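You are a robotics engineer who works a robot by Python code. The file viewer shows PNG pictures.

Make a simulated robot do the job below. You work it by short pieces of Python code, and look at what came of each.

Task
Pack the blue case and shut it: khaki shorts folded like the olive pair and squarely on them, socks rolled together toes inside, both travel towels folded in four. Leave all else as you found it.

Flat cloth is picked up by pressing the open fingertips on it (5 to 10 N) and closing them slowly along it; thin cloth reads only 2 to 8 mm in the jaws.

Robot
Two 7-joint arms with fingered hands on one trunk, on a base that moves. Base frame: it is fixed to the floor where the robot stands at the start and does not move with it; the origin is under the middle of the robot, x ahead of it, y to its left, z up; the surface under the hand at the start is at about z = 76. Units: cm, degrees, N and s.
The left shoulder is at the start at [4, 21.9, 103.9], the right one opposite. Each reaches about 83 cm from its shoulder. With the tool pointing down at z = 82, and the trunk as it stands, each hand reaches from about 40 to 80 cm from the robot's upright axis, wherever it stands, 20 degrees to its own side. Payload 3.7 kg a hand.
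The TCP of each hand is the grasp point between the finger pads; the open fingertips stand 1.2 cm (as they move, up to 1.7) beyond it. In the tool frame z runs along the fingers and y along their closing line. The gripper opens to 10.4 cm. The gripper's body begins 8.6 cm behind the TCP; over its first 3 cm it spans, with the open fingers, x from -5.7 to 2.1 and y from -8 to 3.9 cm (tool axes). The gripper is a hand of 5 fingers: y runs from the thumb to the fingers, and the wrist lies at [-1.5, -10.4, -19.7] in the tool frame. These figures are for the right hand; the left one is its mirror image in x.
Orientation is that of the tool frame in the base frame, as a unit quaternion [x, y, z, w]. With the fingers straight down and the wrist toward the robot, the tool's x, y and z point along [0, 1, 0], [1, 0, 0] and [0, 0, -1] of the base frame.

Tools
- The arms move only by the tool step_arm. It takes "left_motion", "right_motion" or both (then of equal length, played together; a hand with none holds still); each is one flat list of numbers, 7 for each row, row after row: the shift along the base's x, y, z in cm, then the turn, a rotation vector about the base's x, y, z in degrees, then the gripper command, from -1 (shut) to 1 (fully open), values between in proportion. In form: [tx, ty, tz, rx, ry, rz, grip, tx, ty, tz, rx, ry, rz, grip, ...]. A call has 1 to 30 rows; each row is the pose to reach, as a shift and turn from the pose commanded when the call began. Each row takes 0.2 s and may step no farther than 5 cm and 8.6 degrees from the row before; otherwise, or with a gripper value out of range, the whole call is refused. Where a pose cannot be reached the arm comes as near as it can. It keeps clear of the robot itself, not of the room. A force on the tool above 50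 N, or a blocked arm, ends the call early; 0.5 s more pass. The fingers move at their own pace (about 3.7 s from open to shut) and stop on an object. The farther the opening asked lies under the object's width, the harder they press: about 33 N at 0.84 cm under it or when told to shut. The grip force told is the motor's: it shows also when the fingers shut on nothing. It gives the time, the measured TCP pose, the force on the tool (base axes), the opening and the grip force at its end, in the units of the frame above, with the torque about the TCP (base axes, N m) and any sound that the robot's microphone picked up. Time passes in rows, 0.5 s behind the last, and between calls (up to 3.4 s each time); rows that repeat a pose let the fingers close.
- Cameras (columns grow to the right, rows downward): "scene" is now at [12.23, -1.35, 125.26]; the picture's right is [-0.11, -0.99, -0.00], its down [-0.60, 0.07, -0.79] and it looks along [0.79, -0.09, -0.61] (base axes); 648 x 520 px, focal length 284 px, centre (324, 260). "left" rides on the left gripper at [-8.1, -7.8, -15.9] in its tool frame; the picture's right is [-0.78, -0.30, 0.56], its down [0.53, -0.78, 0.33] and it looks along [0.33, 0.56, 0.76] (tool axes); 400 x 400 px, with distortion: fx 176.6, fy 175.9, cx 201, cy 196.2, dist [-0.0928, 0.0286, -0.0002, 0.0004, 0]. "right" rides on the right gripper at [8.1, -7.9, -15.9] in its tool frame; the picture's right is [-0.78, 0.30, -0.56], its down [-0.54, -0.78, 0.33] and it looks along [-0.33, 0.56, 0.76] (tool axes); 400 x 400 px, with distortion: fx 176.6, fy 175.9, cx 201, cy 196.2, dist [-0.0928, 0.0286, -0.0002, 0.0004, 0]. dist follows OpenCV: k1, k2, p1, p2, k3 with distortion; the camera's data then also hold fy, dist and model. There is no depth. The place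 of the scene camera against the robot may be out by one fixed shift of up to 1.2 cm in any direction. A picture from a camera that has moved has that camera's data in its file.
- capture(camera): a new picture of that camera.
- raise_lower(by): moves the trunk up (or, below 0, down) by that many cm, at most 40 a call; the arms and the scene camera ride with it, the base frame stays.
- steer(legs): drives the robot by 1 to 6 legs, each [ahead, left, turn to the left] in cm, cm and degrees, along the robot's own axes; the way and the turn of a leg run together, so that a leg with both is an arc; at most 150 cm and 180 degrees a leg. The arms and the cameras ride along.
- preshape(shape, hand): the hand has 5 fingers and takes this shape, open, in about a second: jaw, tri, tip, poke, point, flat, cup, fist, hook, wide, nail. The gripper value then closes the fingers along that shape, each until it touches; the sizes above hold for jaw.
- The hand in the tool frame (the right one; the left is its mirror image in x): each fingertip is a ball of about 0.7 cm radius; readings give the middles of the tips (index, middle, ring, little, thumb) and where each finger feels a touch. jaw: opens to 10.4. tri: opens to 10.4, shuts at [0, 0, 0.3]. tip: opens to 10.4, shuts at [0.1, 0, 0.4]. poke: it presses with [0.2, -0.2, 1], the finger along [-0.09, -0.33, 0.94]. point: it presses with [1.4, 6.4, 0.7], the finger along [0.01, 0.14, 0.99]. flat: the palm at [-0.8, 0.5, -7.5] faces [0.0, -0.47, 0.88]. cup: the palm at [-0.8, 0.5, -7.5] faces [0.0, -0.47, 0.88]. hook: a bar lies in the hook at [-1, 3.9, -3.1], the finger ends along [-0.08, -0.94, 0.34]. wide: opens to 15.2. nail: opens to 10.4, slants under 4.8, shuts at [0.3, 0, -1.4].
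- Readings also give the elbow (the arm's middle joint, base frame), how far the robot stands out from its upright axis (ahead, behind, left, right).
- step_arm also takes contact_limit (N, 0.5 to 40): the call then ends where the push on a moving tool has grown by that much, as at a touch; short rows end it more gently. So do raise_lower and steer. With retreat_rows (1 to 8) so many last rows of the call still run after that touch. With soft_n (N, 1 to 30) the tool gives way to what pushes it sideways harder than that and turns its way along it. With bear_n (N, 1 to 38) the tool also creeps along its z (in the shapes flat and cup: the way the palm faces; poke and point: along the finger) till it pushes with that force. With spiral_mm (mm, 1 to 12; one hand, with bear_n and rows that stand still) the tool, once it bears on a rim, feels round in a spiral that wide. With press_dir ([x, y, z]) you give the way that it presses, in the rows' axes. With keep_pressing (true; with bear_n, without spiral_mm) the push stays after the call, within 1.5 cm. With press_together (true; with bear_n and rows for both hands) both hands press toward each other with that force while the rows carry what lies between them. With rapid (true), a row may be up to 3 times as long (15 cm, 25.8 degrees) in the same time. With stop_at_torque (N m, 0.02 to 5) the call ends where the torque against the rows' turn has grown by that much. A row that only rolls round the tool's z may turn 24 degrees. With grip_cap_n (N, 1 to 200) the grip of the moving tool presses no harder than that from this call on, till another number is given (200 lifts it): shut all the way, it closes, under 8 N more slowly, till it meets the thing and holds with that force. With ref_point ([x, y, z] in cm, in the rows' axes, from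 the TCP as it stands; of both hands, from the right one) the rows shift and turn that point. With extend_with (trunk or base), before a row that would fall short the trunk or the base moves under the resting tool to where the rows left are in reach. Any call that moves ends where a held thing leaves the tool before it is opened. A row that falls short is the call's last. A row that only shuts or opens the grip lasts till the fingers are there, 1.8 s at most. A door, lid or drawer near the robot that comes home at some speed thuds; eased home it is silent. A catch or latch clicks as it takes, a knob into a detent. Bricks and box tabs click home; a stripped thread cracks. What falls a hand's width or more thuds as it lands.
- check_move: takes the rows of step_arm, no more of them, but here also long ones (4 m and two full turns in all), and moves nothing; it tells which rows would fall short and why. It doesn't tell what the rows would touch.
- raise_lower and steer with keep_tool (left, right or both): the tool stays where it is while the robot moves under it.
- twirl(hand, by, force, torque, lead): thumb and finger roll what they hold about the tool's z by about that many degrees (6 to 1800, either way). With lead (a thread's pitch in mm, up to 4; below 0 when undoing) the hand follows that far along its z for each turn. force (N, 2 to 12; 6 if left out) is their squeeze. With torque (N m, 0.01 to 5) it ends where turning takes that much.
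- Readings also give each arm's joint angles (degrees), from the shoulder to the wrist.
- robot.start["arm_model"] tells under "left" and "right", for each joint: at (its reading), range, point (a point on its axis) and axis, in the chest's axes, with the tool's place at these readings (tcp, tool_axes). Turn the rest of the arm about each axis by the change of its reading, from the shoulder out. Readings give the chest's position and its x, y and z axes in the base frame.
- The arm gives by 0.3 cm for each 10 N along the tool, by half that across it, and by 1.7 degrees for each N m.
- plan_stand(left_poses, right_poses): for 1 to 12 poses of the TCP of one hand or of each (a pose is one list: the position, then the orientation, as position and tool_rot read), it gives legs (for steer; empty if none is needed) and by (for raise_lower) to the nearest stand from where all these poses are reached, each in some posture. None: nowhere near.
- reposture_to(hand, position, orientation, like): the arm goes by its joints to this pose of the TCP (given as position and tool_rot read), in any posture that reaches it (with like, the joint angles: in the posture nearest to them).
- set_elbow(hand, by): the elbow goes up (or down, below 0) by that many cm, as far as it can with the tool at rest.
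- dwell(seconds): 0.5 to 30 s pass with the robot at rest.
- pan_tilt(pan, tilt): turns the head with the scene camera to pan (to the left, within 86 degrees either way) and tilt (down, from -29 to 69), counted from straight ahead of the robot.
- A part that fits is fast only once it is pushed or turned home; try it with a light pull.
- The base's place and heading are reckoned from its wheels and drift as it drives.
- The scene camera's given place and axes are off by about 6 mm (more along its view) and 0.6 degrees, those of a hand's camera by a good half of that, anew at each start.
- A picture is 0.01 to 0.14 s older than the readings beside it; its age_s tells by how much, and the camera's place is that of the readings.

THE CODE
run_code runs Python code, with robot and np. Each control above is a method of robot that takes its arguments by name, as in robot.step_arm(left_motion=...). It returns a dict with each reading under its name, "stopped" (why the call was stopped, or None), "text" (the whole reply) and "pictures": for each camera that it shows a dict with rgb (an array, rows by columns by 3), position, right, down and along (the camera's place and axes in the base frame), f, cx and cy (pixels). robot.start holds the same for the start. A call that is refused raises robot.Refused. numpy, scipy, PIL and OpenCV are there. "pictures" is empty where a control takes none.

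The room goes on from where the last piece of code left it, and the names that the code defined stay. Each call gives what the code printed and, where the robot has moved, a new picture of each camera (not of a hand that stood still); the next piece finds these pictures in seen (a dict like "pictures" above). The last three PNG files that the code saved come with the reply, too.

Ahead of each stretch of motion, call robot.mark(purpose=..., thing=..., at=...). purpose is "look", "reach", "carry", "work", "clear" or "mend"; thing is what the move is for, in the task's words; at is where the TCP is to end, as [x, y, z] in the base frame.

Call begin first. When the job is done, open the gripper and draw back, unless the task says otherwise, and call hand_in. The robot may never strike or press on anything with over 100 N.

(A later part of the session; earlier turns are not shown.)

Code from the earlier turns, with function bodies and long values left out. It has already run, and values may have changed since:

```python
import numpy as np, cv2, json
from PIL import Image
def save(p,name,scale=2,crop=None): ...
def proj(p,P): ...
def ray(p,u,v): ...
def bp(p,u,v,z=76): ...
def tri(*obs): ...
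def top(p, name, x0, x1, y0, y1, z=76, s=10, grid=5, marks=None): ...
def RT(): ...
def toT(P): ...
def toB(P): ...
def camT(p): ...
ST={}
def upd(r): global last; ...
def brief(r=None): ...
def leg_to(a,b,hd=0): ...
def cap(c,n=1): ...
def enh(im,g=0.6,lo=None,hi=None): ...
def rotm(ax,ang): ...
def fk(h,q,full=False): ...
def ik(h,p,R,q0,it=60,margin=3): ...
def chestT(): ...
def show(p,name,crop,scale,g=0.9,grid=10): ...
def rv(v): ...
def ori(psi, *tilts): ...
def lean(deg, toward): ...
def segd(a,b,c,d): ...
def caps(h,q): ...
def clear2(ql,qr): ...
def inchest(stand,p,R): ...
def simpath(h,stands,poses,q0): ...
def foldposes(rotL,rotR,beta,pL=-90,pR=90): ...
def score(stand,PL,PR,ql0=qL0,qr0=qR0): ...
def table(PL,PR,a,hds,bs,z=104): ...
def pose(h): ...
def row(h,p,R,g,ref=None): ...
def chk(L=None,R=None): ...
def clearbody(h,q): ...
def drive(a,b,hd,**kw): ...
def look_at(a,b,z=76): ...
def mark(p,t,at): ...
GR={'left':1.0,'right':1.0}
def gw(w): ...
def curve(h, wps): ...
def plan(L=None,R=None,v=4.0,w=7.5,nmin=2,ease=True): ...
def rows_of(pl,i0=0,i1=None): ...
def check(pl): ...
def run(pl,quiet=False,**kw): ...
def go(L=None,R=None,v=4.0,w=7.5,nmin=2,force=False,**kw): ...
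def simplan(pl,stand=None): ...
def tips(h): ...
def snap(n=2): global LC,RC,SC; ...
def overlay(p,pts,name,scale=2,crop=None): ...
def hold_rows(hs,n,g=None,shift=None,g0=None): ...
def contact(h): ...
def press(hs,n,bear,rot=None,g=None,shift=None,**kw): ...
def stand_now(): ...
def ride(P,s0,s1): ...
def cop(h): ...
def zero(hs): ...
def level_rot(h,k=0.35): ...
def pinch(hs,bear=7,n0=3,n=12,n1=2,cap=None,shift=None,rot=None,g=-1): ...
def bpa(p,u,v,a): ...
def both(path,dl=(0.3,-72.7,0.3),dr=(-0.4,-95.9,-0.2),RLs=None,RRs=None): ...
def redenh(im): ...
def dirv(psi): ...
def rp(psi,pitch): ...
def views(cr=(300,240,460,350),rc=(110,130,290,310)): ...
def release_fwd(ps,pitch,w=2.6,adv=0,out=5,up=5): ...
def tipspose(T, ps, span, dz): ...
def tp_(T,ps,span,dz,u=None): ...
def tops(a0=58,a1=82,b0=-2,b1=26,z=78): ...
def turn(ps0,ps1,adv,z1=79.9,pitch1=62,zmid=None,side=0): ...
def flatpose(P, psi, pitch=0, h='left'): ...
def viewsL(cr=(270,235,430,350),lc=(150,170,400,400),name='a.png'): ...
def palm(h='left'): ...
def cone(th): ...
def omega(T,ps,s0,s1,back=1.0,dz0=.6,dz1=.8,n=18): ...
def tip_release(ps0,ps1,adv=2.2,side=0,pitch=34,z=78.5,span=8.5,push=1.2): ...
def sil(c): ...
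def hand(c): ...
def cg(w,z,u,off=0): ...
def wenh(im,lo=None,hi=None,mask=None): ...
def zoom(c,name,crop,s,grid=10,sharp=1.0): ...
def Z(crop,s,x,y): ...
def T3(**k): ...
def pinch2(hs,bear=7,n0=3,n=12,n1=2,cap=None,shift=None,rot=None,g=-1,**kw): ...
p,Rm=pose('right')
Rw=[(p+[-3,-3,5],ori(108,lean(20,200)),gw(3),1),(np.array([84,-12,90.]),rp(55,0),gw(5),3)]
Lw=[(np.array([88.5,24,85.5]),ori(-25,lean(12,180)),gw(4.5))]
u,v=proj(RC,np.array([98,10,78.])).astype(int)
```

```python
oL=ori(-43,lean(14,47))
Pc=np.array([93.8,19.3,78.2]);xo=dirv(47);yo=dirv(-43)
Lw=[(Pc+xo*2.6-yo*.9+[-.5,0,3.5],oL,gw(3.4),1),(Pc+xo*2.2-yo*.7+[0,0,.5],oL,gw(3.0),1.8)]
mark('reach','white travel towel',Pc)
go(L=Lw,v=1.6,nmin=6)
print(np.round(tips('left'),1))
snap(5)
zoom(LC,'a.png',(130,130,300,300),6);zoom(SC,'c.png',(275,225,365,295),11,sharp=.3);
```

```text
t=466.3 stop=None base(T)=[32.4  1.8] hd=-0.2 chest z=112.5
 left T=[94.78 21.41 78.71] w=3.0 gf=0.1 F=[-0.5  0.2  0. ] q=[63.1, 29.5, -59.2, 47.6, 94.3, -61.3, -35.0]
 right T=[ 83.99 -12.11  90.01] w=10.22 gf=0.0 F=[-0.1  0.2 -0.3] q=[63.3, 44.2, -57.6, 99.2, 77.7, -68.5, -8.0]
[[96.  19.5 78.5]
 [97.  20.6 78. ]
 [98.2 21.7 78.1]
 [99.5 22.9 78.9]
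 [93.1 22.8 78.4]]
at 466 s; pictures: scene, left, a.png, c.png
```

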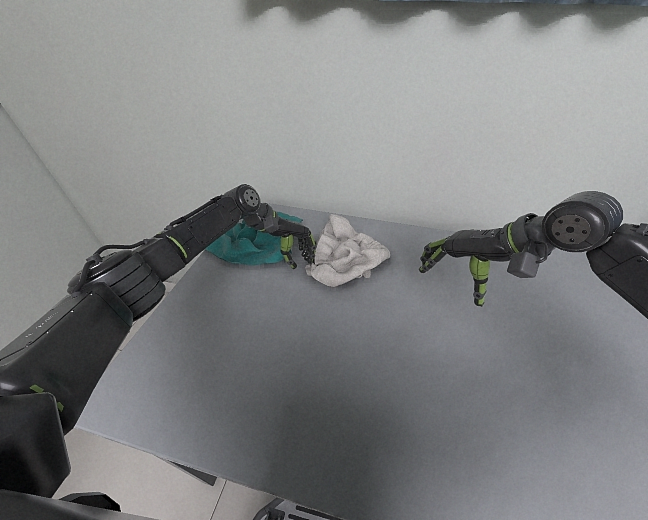

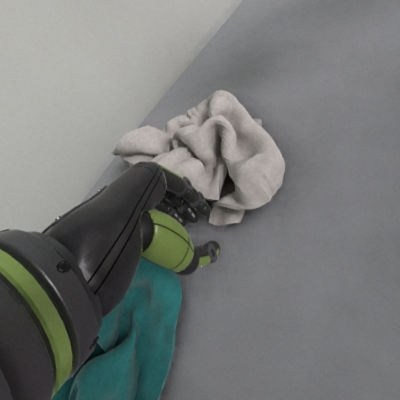

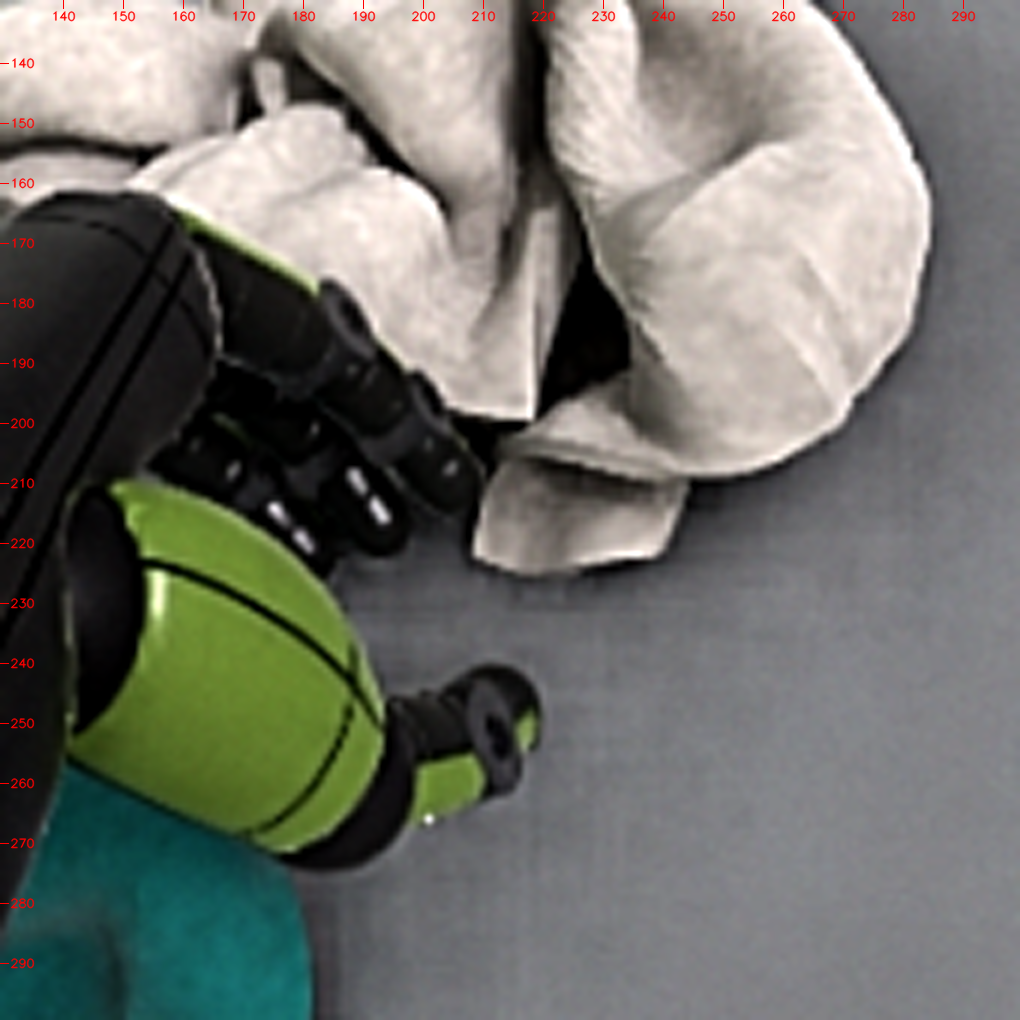

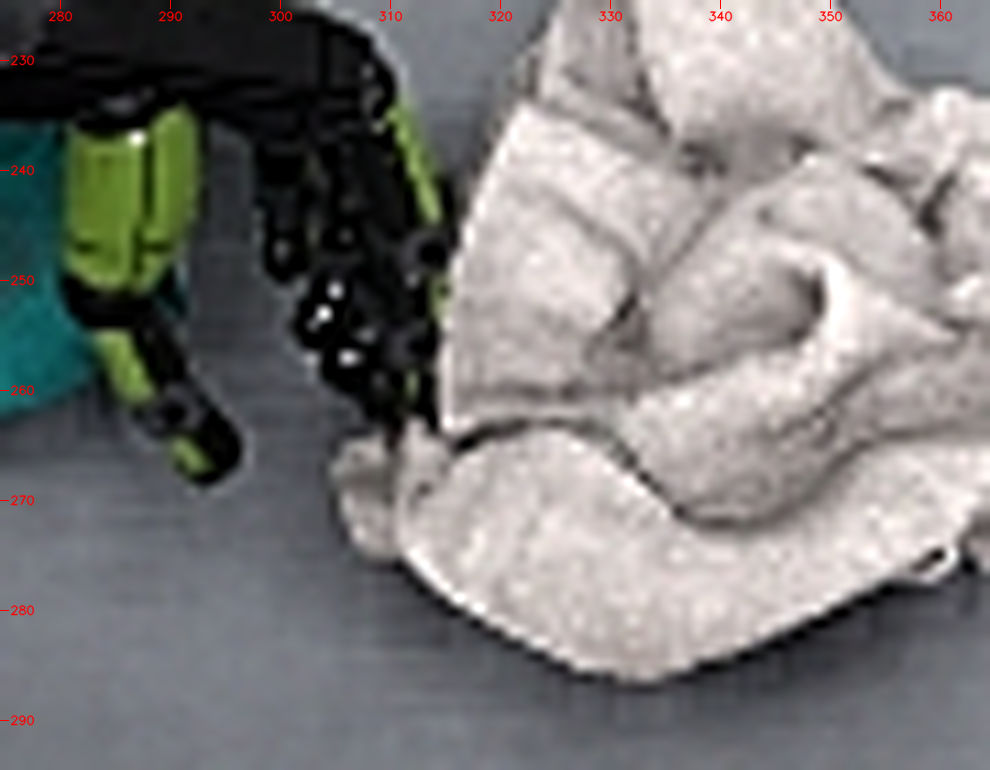

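```python
p,Rm=pose('left')
for nm,l,s in (('A',(212,203),(311,263)),('B',(208.3,222),(304.7,266)),('C',(240,222),(309.5,275.3)),('E',(218.3,199.3),(315,263.5))):
    X,e=tri((LC,*l),(SC,*s));print(nm,np.round(X,1),e,np.round(Rm.T@(X-p),1))
xo=dirv(47);yo=dirv(-43)
P1=p-xo*1.9+yo*.3+[0,0,-.35]
Lw=[(p-xo*1.0+[0,0,-.3],oL,gw(3.0),1),(P1,oL,gw(2.4),2),(P1+yo*.45-xo*.15,oL,gw(.6),3),(P1+yo*.5-xo*.15,oL,-1,4)]
mark('work','white travel towel',P1)
go(L=Lw,v=.8,nmin=12,grip_cap_n=20)
print(np.round(tips('left'),1))
snap(3)
zoom(LC,'a.png',(130,130,300,300),6);
```

```text
A [95.  18.4 78.4] [[1.8, 2.9], [0.9, -1.1]] [-1.9  2.2  0.8]
B [95.3 20.3 76.4] [[1.4, 2.9], [1.0, -1.0]] [0.1 1.1 2.3]
C [92.1 18.5 76. ] [[-0.2, -0.4], [-0.2, 0.1]] [-3.2  0.   3.5]
E [94.8 17.5 78.2] [[0.4, 0.7], [0.2, -0.3]] [-2.6  2.7  1.2]
t=474.7 stop=None base(T)=[32.4  1.8] hd=-0.2 chest z=112.5
 left T=[93.98 19.39 78.35] w=0.0 gf=19.3 F=[-0.7  0.2 -0.4] q=[63.1, 30.3, -63.1, 52.6, 94.1, -58.5, -29.9]
 right T=[ 83.97 -12.1   90.01] w=10.22 gf=0.0 F=[-0.1  0.2 -0.1] q=[63.4, 44.2, -57.6, 99.2, 77.8, -68.5, -8.0]
[[93.7 18.6 78. ]
 [94.5 19.9 77.7]
 [95.8 21.3 77.7]
 [97.1 22.4 78.5]
 [93.9 19.4 78.1]]
at 481 s; pictures: scene, left, a.png
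```

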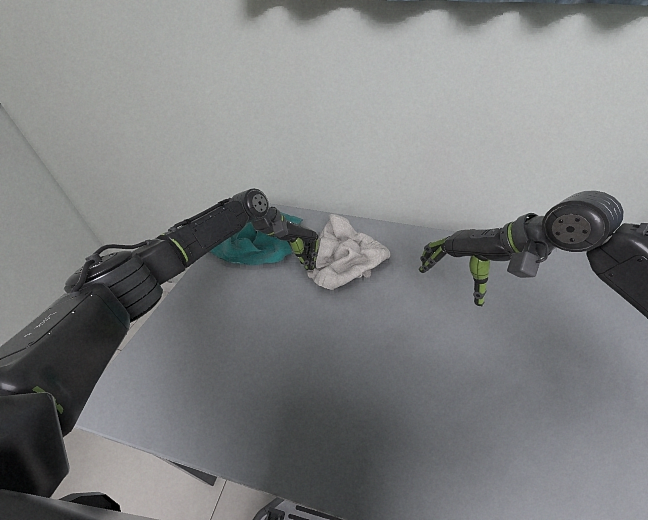

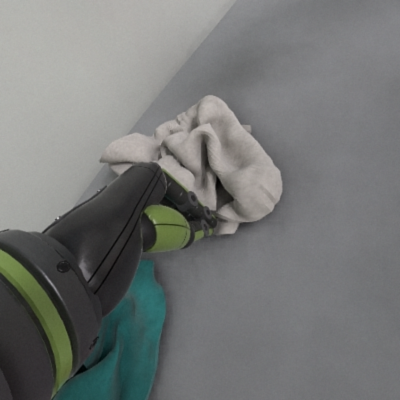

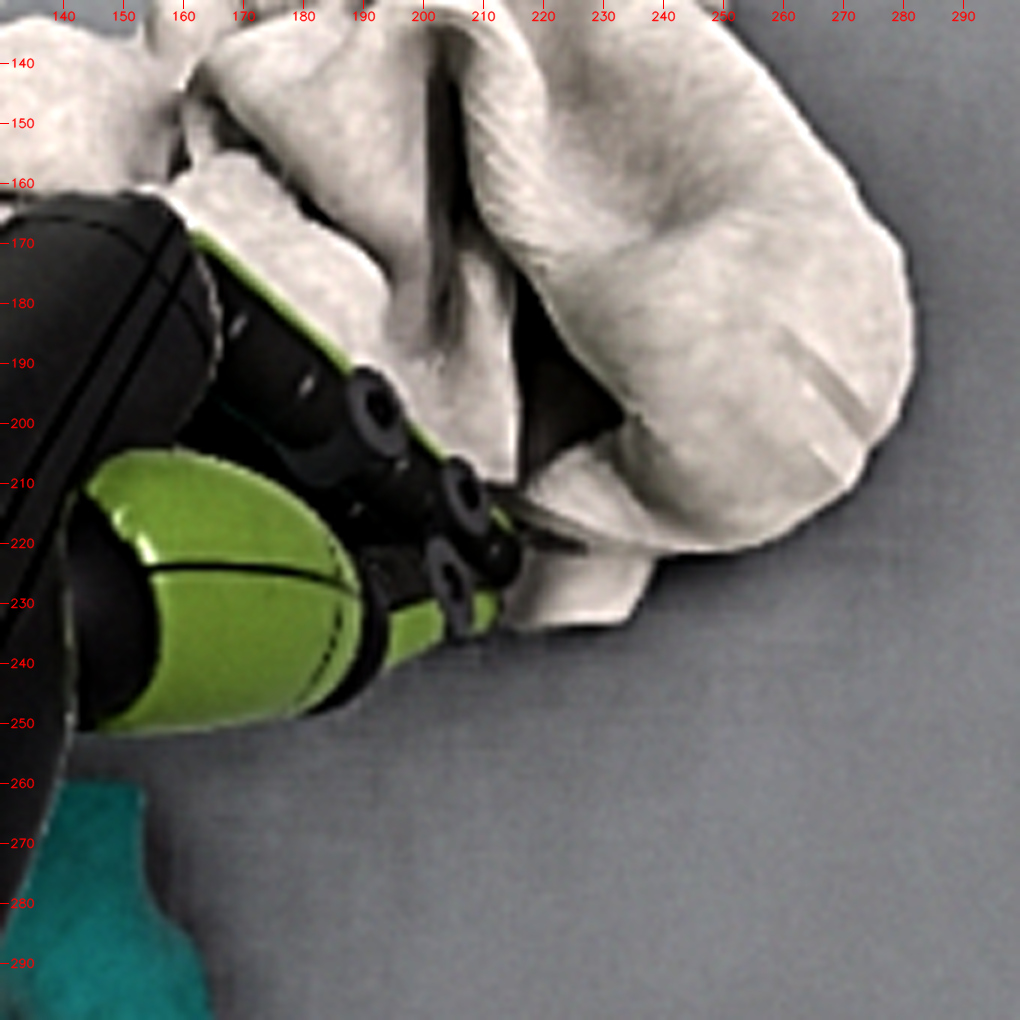

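```python
p,Rm=pose('left')
oL=ori(-80,lean(-4,-80))
Pc=np.array([93.3,16.7,0])
Lw=[(p+[0,.7,2.0],Rm,gw(2.0),1),(Pc+[0,.3,82.3],oL,gw(4.0),2.3),(Pc+[0,0,78.6],oL,gw(4.0),3.3)]
mark('mend','white travel towel',Pc+[0,0,77.8])
go(L=Lw,v=1.6,nmin=11)
zero(['left'])
press(['left'],4,5)
print(np.round(tips('left'),1),cop('left'))
snap(3)
zoom(LC,'a.png',(130,130,300,300),6);
```

```text
t=485.4 stop=None base(T)=[32.4  1.8] hd=-0.2 chest z=112.5
 left T=[93.33 16.68 78.66] w=3.99 gf=0.1 F=[-0.1 -0.1  1.5] q=[64.5, 22.7, -58.2, 43.0, 98.1, -71.2, -73.4]
 right T=[ 83.96 -12.12  90.03] w=10.22 gf=0.1 F=[-0.2  0.2  0. ] q=[63.4, 44.2, -57.6, 99.2, 77.8, -68.5, -8.0]
t=486.7 stop=None base(T)=[32.4  1.8] hd=-0.2 chest z=112.5
 left T=[93.3  16.64 78.32] w=3.88 gf=0.0 F=[-0.2  1.   1.9] q=[64.2, 22.5, -58.1, 42.7, 98.1, -70.9, -73.7]
 right T=[ 83.96 -12.1   90.02] w=10.22 gf=0.0 F=[-0.2  0.3 -0.1] q=[63.4, 44.2, -57.6, 99.2, 77.8, -68.5, -8.0]
left F=[-0.2  1.   1.9] centre(a,b)=(6.0,-7.0) []
[[93.2 13.9 78.1]
 [94.9 14.1 78.1]
 [96.4 14.4 78.5]
 [98.  14.6 79.8]
 [92.9 19.3 77.8]] (np.float64(15.778212656596203), np.float64(0.48156292970759346))
at 487 s; pictures: scene, left, a.png
```

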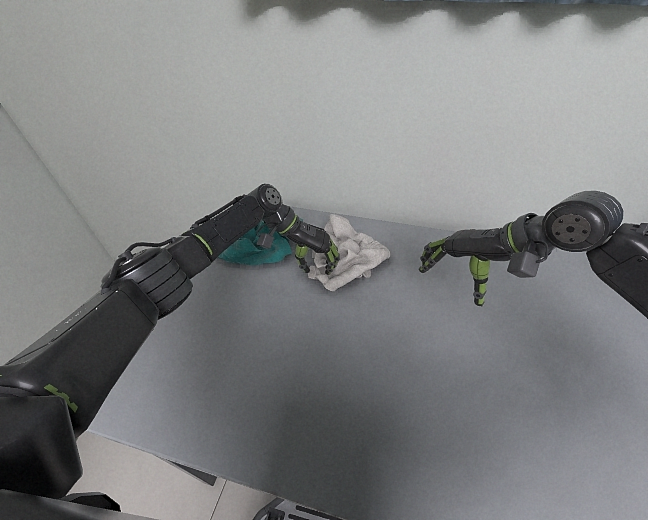

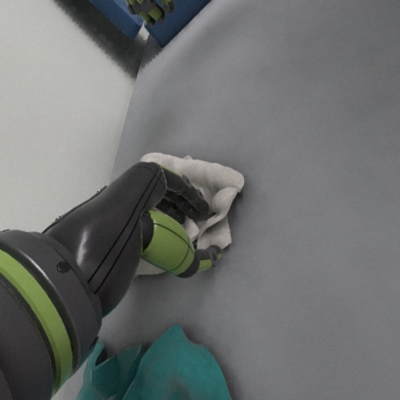

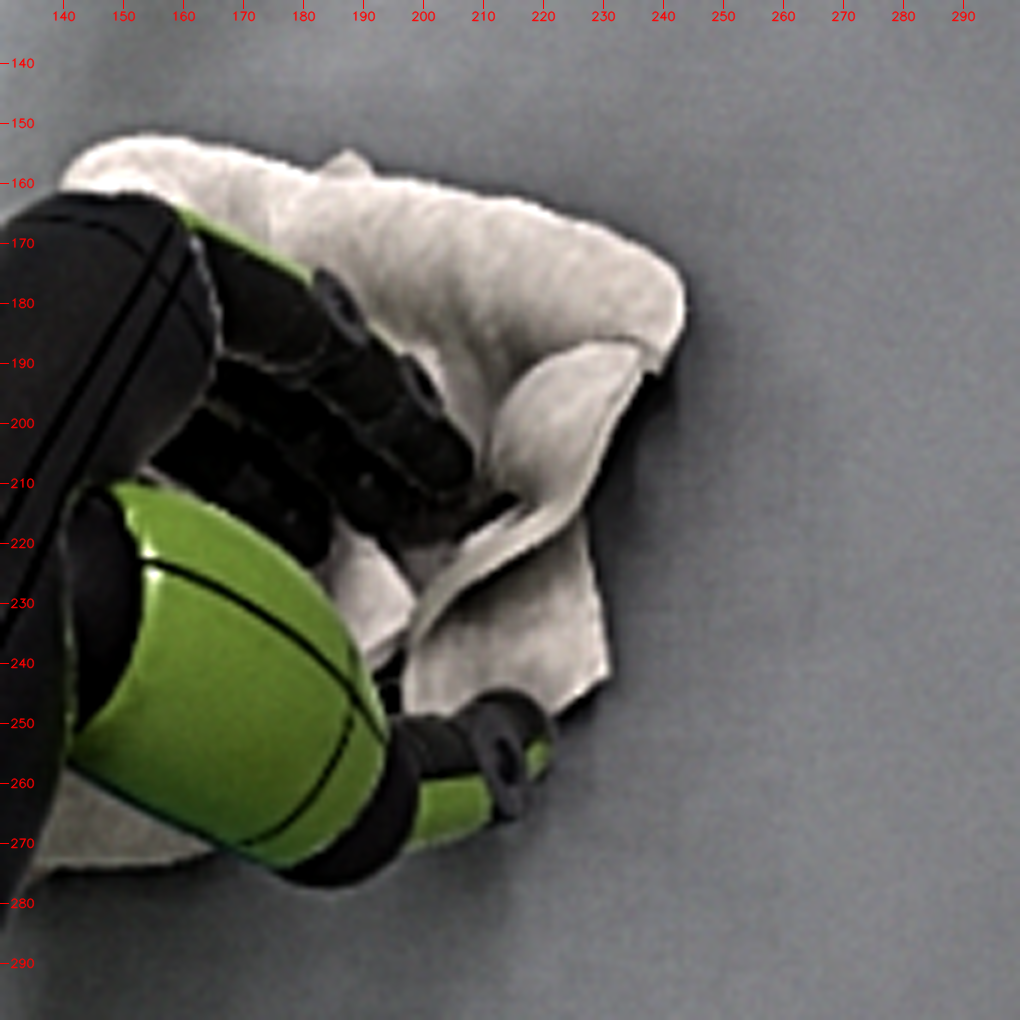

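```python
p,Rm=pose('left');y=Rm[:,1]
o2=ori(-80,lean(-9,-80))
go(L=[(p+y*.6+[0,0,-.1],o2,gw(2.8))],nmin=4)
press(['left'],6,7)
print(np.round(tips('left'),1))
snap(2);A=zoom(LC,None,(150,150,280,290),6)
pinch2(['left'],bear=7,n0=1,n=10,n1=2,cap=22,shift={'left':y*[1,1,0]*.7})
snap(2);B=zoom(LC,None,(150,150,280,290),6);Image.fromarray(np.hstack([A,B])).save('a.png')
```

```text
t=488.2 stop=None base(T)=[32.4  1.8] hd=-0.2 chest z=112.5
 left T=[93.45 16.09 78.17] w=1.94 gf=2.3 F=[-0.6  0.2  0.6] q=[62.8, 22.0, -55.3, 40.6, 101.0, -70.9, -77.9]
 right T=[ 83.98 -12.12  90.01] w=10.22 gf=0.0 F=[-0.3  0.1 -0.1] q=[63.4, 44.2, -57.6, 99.2, 77.8, -68.5, -8.0]
t=489.7 stop=None base(T)=[32.4  1.8] hd=-0.2 chest z=112.5
 left T=[93.49 15.95 78.  ] w=1.71 gf=0.8 F=[-1.2  1.8  7.2] q=[62.8, 21.5, -55.2, 39.7, 100.9, -70.8, -78.5]
 right T=[ 83.94 -12.11  90.03] w=10.22 gf=0.0 F=[-0.3  0.3 -0.2] q=[63.4, 44.1, -57.6, 99.0, 77.8, -68.5, -8.1]
left F=[-1.2  1.8  7.2] centre(a,b)=(0.8,1.1) []
[[93.1 14.6 77.8]
 [94.9 14.5 77.9]
 [96.5 15.6 78.1]
 [97.9 15.7 79.4]
 [93.1 17.4 77.5]]
t=494.1 stop=None base(T)=[32.4  1.8] hd=-0.2 chest z=112.5
 left T=[93.6  15.16 77.75] w=0.65 gf=21.8 F=[-0.7 -0.1  7.3] q=[62.7, 20.5, -55.0, 39.0, 100.6, -70.2, -78.8]
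 right T=[ 83.95 -12.15  90.02] w=10.22 gf=0.1 F=[-0.2  0.2 -0.2] q=[63.4, 44.2, -57.6, 99.0, 77.8, -68.5, -8.1]
left [[-0.49, 1.04, 0.39], [1.05, 0.85, 0.22], [2.78, 0.68, 0.13], [4.38, 0.6, -1.22], [0.08, -0.23, -0.03]] [-0.3  5.7]
at 494 s; pictures: scene, left, a.png
```

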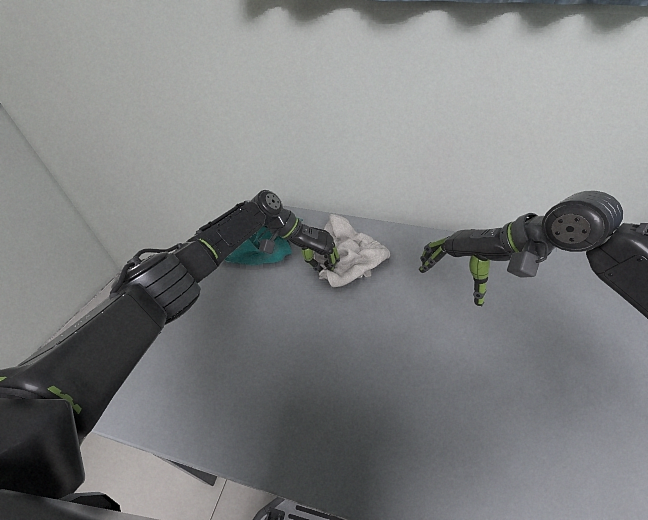

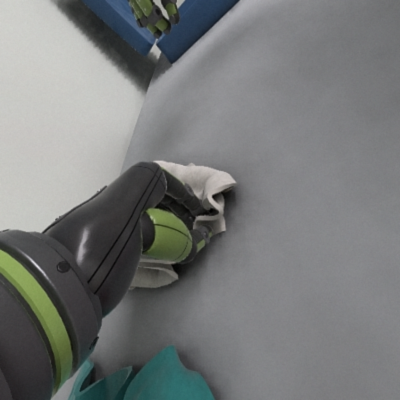

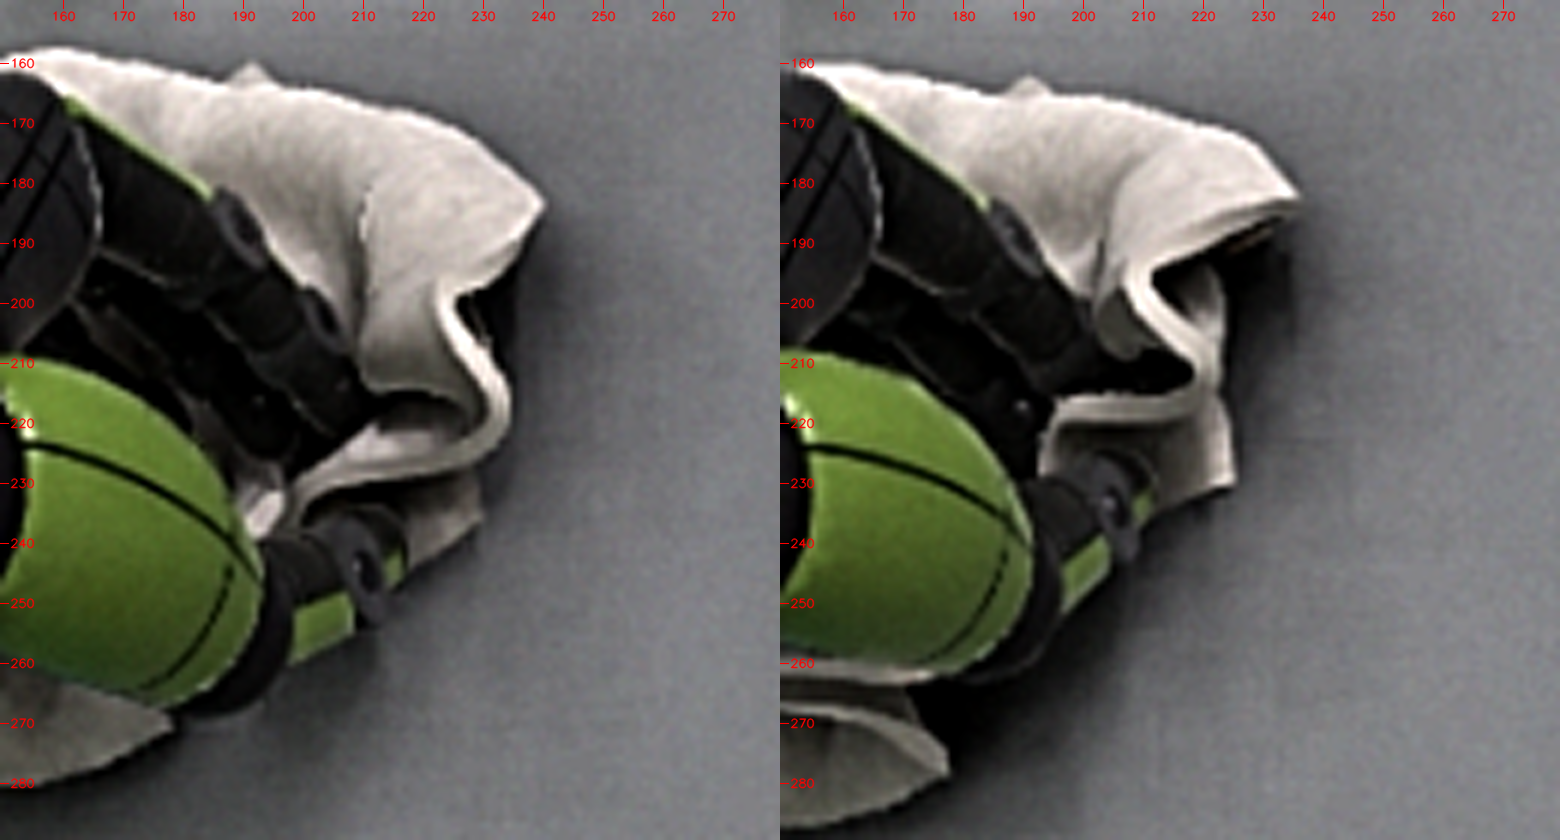

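```python
p,Rm=pose('left')
Lw=[(p+[-.5,0,3],Rm,-1,.6),(p+[-3,0,16],rp(-74,-14),-1,2),(np.array([83,14,110.]),rp(-66,-24),-1,3.6),(np.array([80,14,122.]),rp(-60,-32),-1,4.8)]
mark('work','white travel towel',Lw[-1][0])
go(L=Lw,v=2.6)
look_at(84,8) if False else None
snap(4)
show(SC,'a.png',(200,40,460,330),3.6,g=.9);show(LC,'b.png',(0,0,400,400),2.2,g=.9,grid=0);show(RC,'c.png',(0,0,400,400),2.2,g=.9,grid=0);
```

```text
t=498.4 stop=None base(T)=[32.4  1.8] hd=-0.2 chest z=112.4
 left T=[ 79.96  14.1  121.59] w=0.53 gf=21.5 F=[-0.5  0.3 -0.5] q=[84.1, 49.1, -39.1, 102.4, 103.1, -67.5, -4.2]
 right T=[ 83.99 -12.07  90.01] w=10.22 gf=0.0 F=[-0.1  0.2 -0.1] q=[63.5, 44.1, -57.6, 99.0, 77.9, -68.6, -8.1]
  ! left off by 0.4 cm 0.4 deg
at 500 s; pictures: scene, left, a.png, b.png, c.png
```

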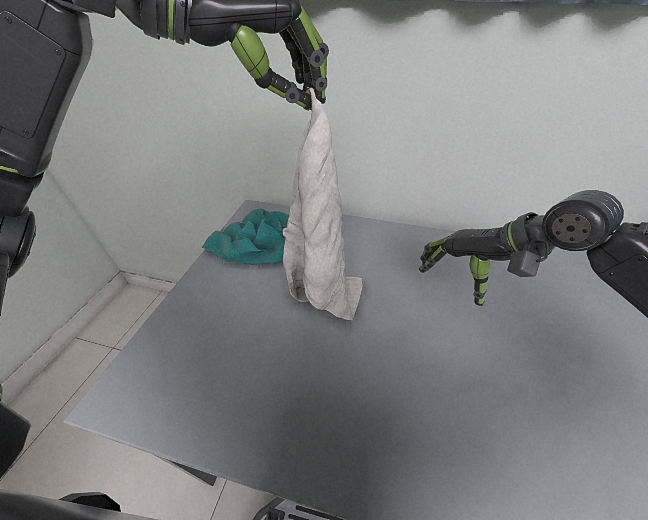

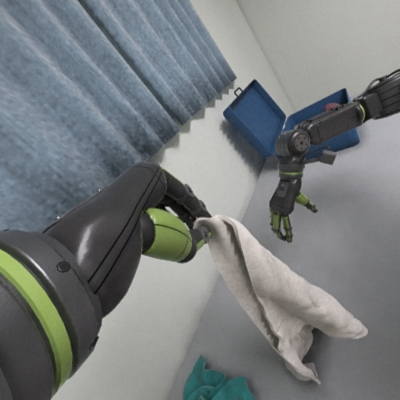

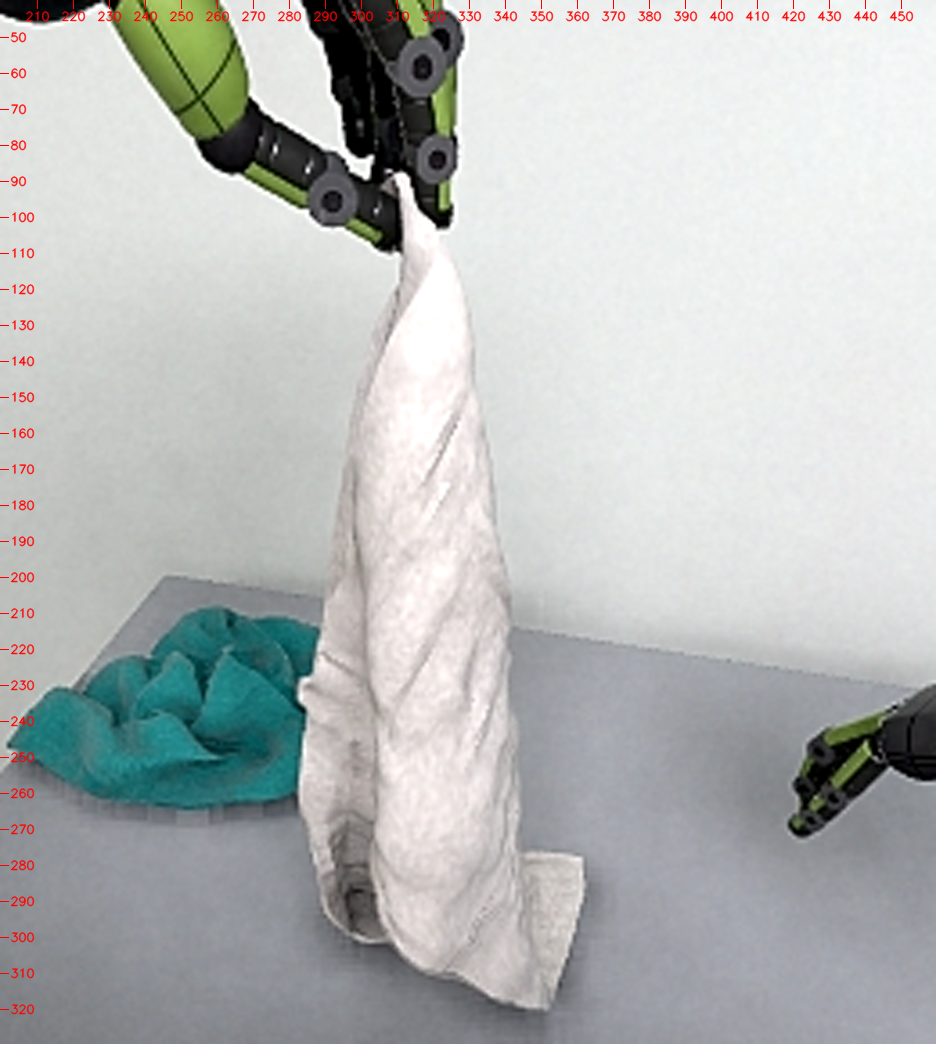

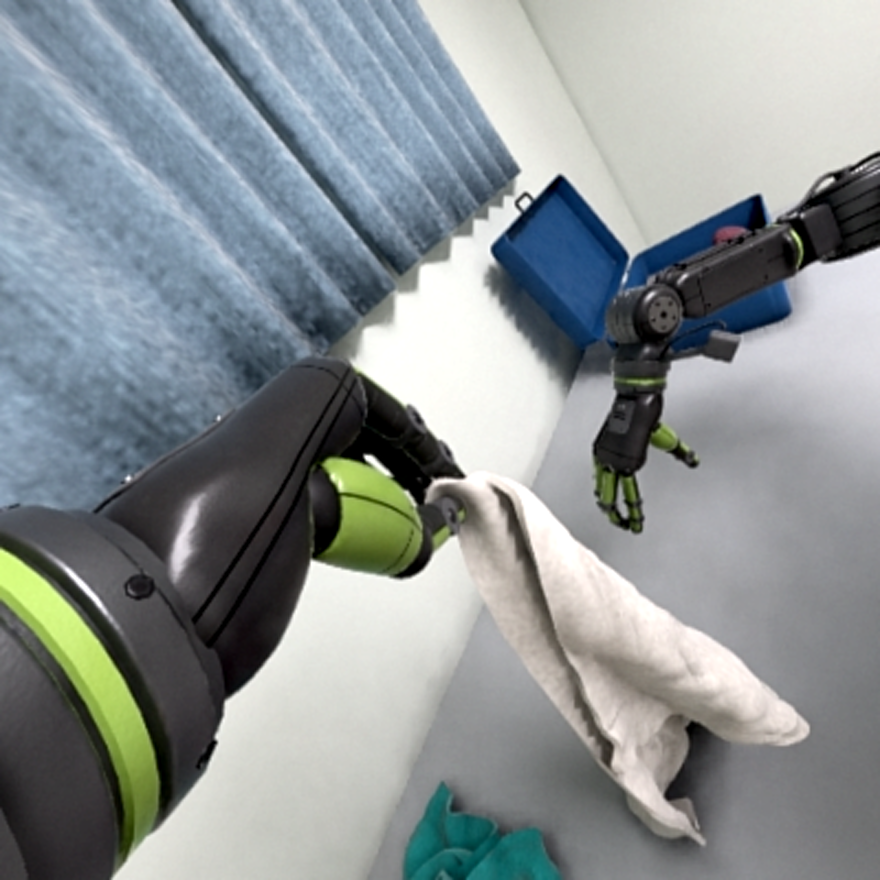

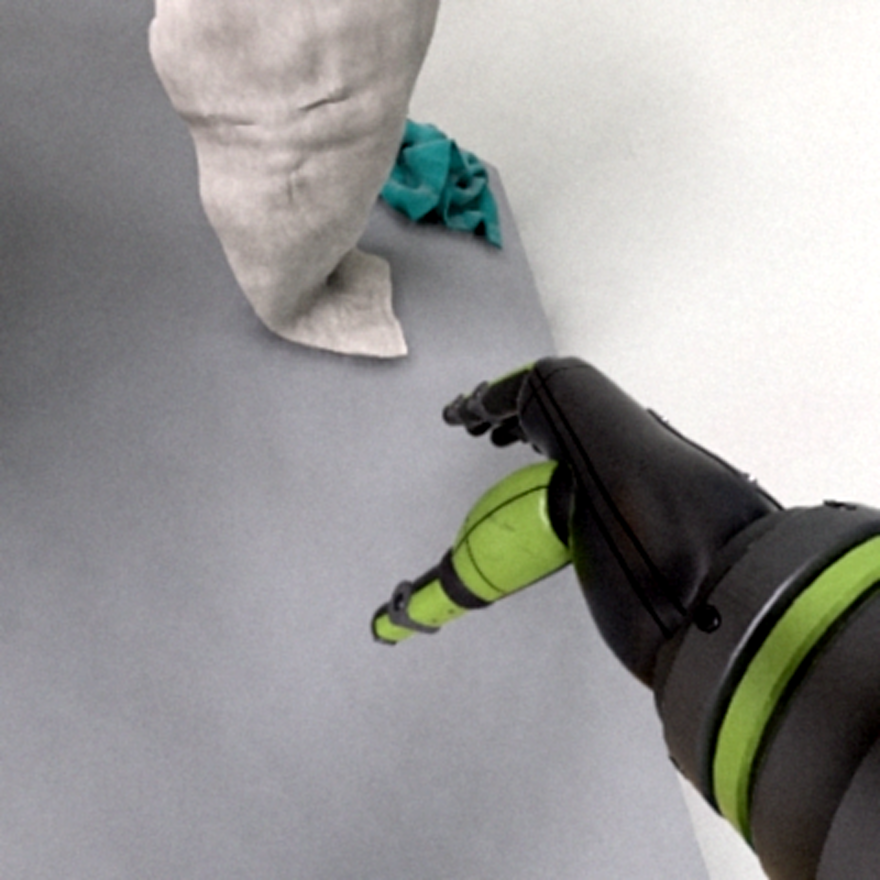

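```python
snap(8)
zoom(SC,'a.png',(265,150,385,335),6,sharp=.5);zoom(LC,'b.png',(190,200,385,400),5.5);zoom(RC,'c.png',(50,0,230,180),5.5);
print(LC['position'],SC['position'],RC['position'])
```

```text
[ 65.41625171  23.12845461 130.97      ] [ 43.85207416   3.81816598 132.49      ] [ 72.87297027 -13.77700635 105.92      ]
at 500 s; pictures: a.png, b.png, c.png
```

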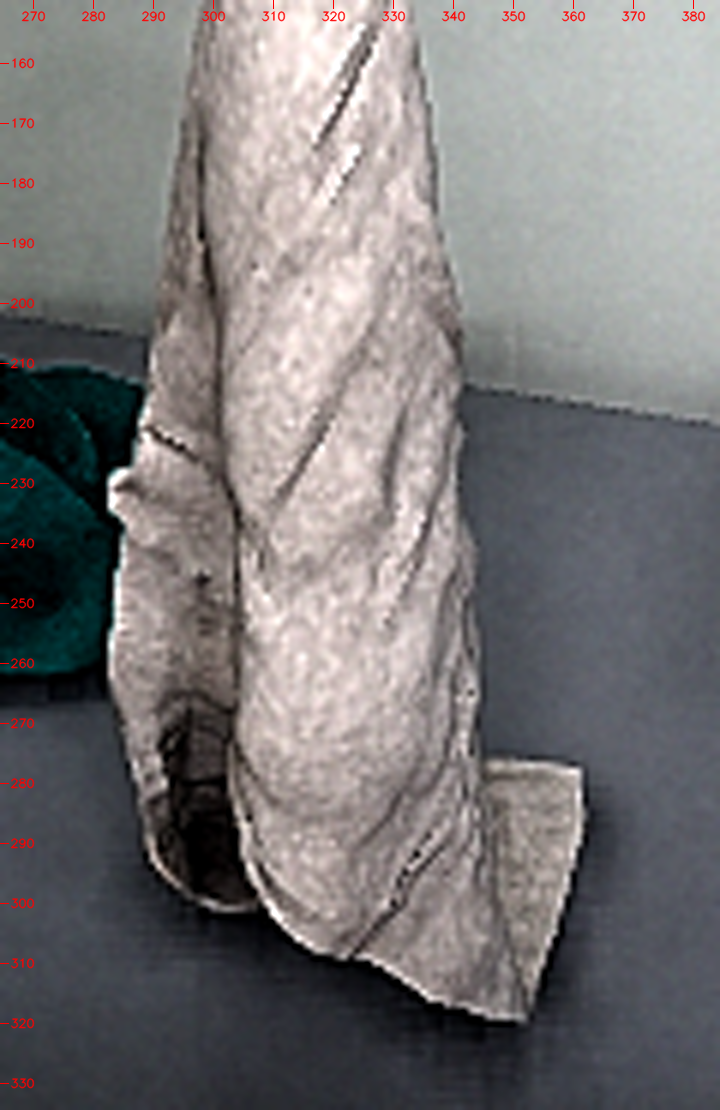

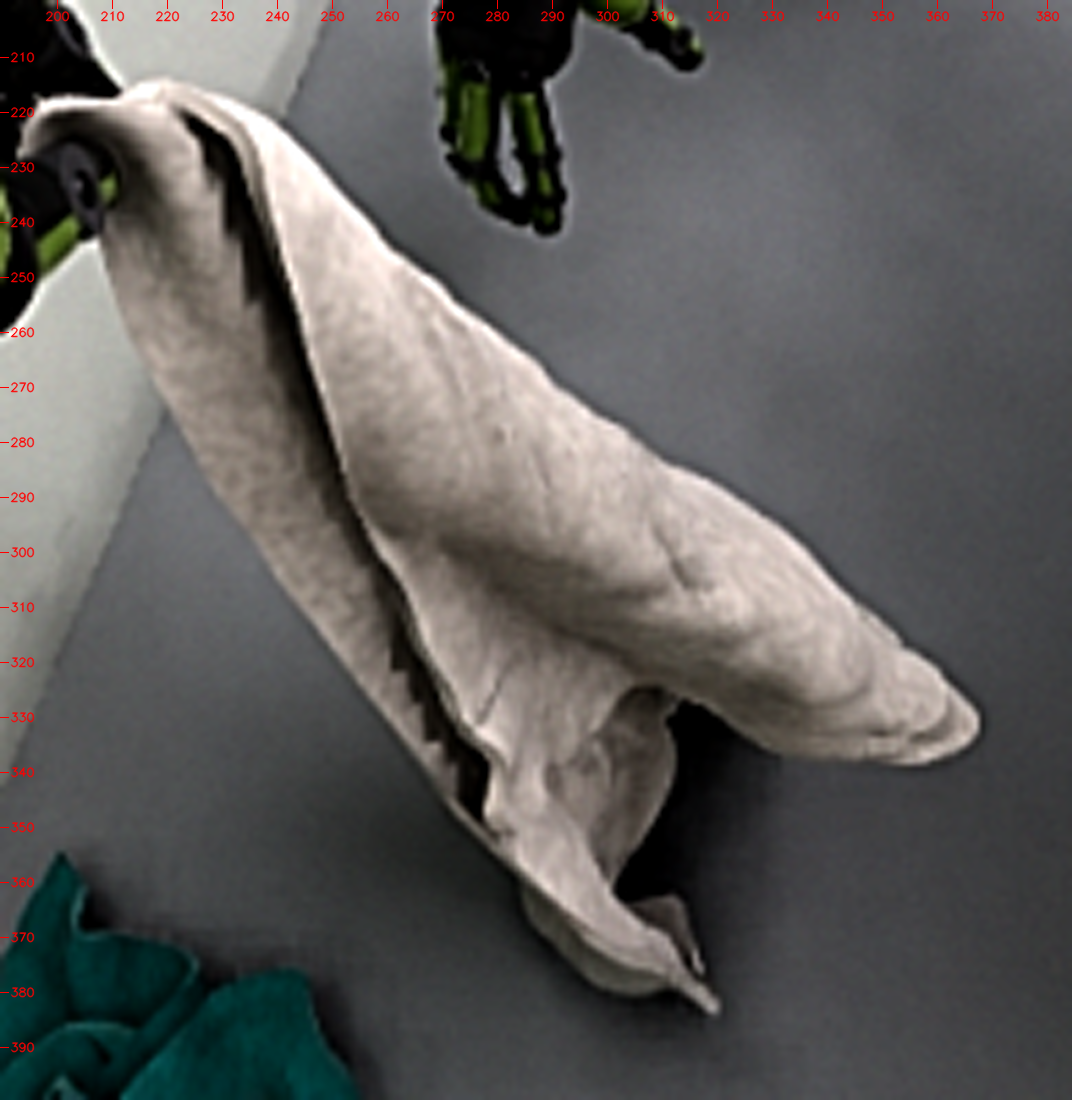

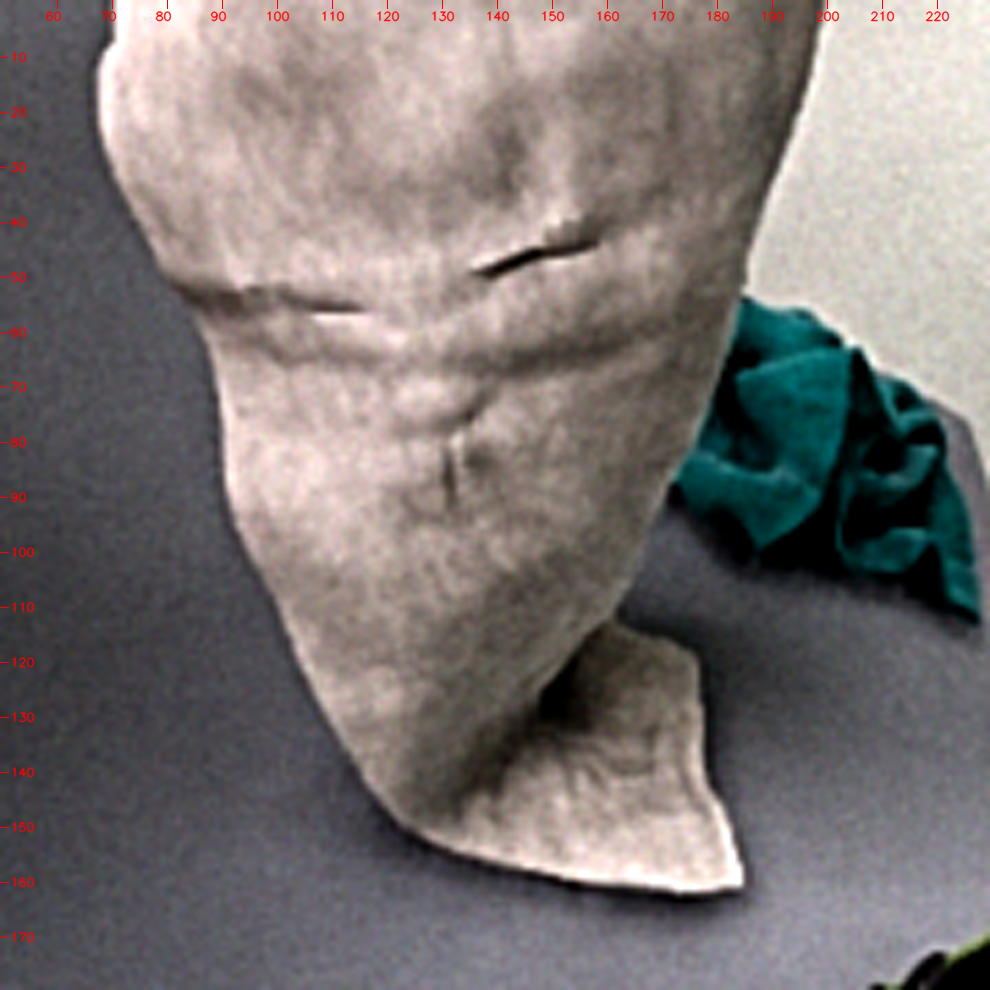

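```python
pl_,Rl=pose('left')
for nm,l,s in (('n1',(279,349),(283,232)),('n1b',(279,338),(283,229)),('f1',(320,384),(289.5,288)),('f1b',(320,384),(283,262)),('f1c',(320,384),(291,292)),('fold',(367,332),(322,309)),('fold2',(367,332),(352,319))):
    X,e=tri((LC,*l),(SC,*s));print(nm,np.round(X,1),e,'dist to grip %.1f'%np.linalg.norm(X-pl_))
X,e=tri((RC,184.5,161),(SC,361.5,277.5));print(np.round(X,1),e)
X,e=tri((RC,124,150),(SC,352,319.5));print(np.round(X,1),e)
X,e=tri((RC,70,15),(SC,322,309));print(np.round(X,1),e)
# epipolar lines of LC points in the scene picture
im=zoom(SC,None,(265,150,385,335),6,sharp=.5)
for (u,v),col in (((279,349),(255,0,0)),((320,384),(0,255,0)),((367,332),(0,0,255)),((302,325),(255,255,0)),((312,363),(255,0,255))):
    for z in np.arange(76,104,1.):
        q=proj(SC,bp(LC,u,v,z));c=(int((q[0]-265+.5)*6),int((q[1]-150+.5)*6));cv2.circle(im,c,2,col,-1)
        if z%5==0:cv2.putText(im,'%d'%z,(c[0]+3,c[1]),cv2.FONT_HERSHEY_SIMPLEX,.45,col,1,cv2.LINE_AA)
Image.fromarray(im).save('a.png')
```

```text
n1 [ 80.2  19.4 100.2] [[-0.5, -0.9], [-0.5, 0.4]] dist to grip 22.0
n1b [ 79.3  18.6 102. ] [[1.1, 1.8], [1.0, -0.8]] dist to grip 20.1
f1 [80.2 19.8 84.4] [[-1.4, -2.4], [-1.1, 0.7]] dist to grip 37.7
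f1b [77.4 19.9 94.7] [[-5.8, -10.5], [-4.8, 2.5]] dist to grip 27.6
f1c [80.7 19.7 82.4] [[-1.0, -1.6], [-0.8, 0.5]] dist to grip 39.6
fold [72.2 11.  90.2] [[-4.0, -4.5], [-2.9, 1.8]] dist to grip 32.5
fold2 [74.2  7.3 83.6] [[-12.0, -16.4], [-11.8, 5.8]] dist to grip 39.0
[93.4  4.8 76.7] [[0.8, -0.4], [0.1, 0.8]]
[80.3  5.4 76.9] [[0.2, -0.1], [0.1, 0.2]]
[71.9 10.5 91.9] [[-3.0, 1.2], [-0.3, -1.8]]
at 500 s; pictures: a.png
```

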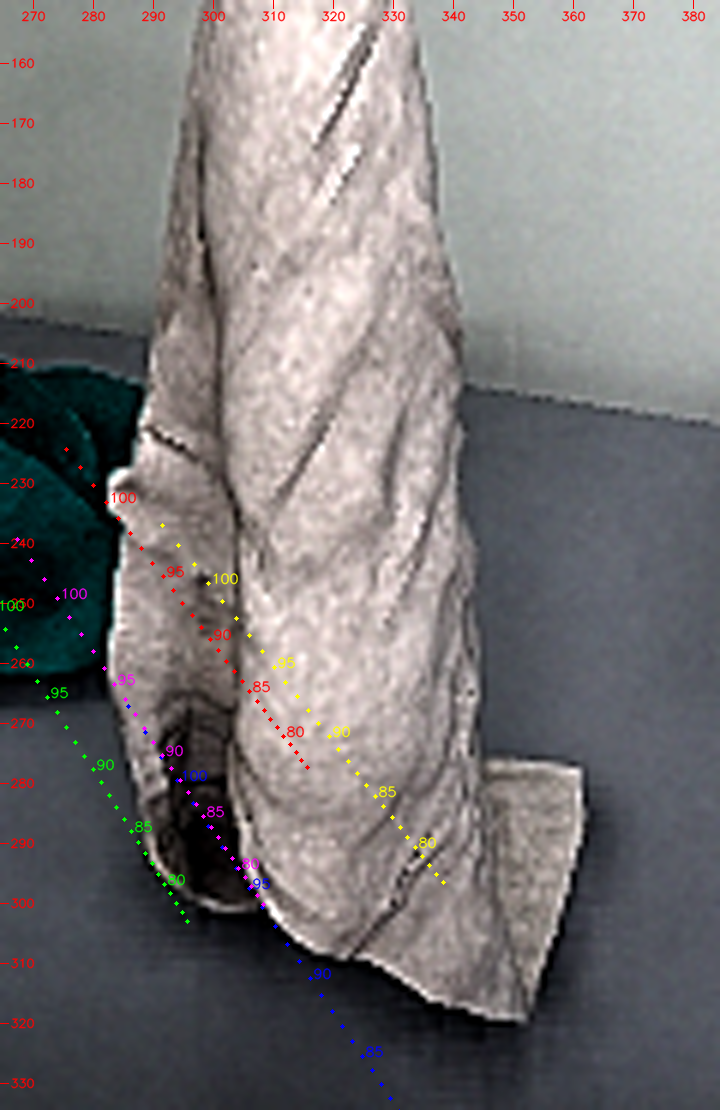

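```python
for tgt,o in (([78,16,134],rp(20,-42)),([80,16,133],rp(25,-50)),([76,18,134],rp(30,-45))):
    Lw=[(np.array([79,15,130.]),rp(-35,-38),-1,1),(np.array(tgt,float),o,-1,2)]
    pl=plan(L=Lw,R=[(np.array([66,-4,102.]),ori(95,lean(45,185)),gw(4.5))],v=3)
    print(check(pl)[1][:200])
print([k for k in robot.start['arm_model']['left']], robot.start['arm_model']['left'].get('joints',None))
```

```text
right hand would fall short: row 10, 11, 12, 13 (row 10: joint 4 at its end (1 is at the shoulder); short by 0.9 cm and 2.0 degrees; the last pose is in reach with the trunk moved by -10.0 cm; with ex
right hand would fall short: row 11, 12, 13, 14 (row 11: joint 4 at its end (1 is at the shoulder); short by 1.3 cm and 3.0 degrees; the last pose is in reach with the trunk moved by -10.0 cm; with ex
right hand would fall short: row 11, 12, 13, 14 (row 11: joint 4 at its end (1 is at the shoulder); short by 1.4 cm and 3.0 degrees; the last pose is in reach with the trunk moved by -10.0 cm; with ex
['at', 'range', 'point', 'axis', 'slides', 'tcp', 'tool_axes'] None
at 500 s; pictures: scene
```

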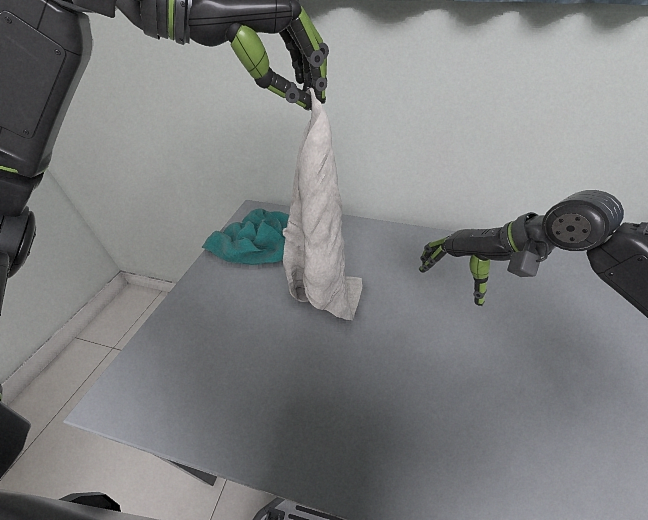

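```python
print(robot.start['arm_model']['right']['range'])
Lw=[(np.array([82,15,131.]),rp(-35,-38),-1,1),(np.array([85,17,136.5]),rp(20,-45),-1,2.2)]
Rw=[(np.array([77,-5,99.]),ori(80,lean(35,185)),gw(4.5))]
pl=plan(L=Lw,R=Rw,v=2.2,w=5.5);print(check(pl)[1][:200]);simplan(pl)
mark('work','white travel towel',Lw[-1][0])
go(L=Lw,R=Rw,v=2.2,w=5.5)
upd(robot.dwell(seconds=1.0))
snap(5)
zoom(SC,'a.png',(220,20,420,330),3.6,sharp=.5);show(LC,'b.png',(0,0,400,400),2.2,g=.9,grid=0);show(RC,'c.png',(0,0,400,400),2.2,g=.9,grid=0);
```

```text
[[-66.0, 170.0], [-23.0, 147.0], [-147.0, 147.0], [2.0, 144.0], [-164.0, 164.0], [-115.0, 115.0], [-172.0, 172.0]]
every row is in reach
clear [27, 28, 29, 29, 30, 30, 30, 30, 30, 30, 29, 28, 27, 27, 26, 26]
[ 121.   26.  -68.   97.   36. -108.   63.] [ 65.  48. -56. 130.  61. -61. -14.]
t=504.1 stop=None base(T)=[32.4  1.8] hd=-0.2 chest z=112.4
 left T=[ 85.    16.99 136.47] w=0.23 gf=22.0 F=[-0.4 -0.  -0.4] q=[121.1, 26.7, -67.7, 97.7, 36.2, -108.0, 62.9]
 right T=[76.99 -4.95 99.01] w=4.56 gf=0.1 F=[-0.5  0.   0.2] q=[65.7, 48.2, -57.4, 130.5, 60.6, -60.9, -12.7]
at 512 s; pictures: scene, right, left, a.png, b.png, c.png
```

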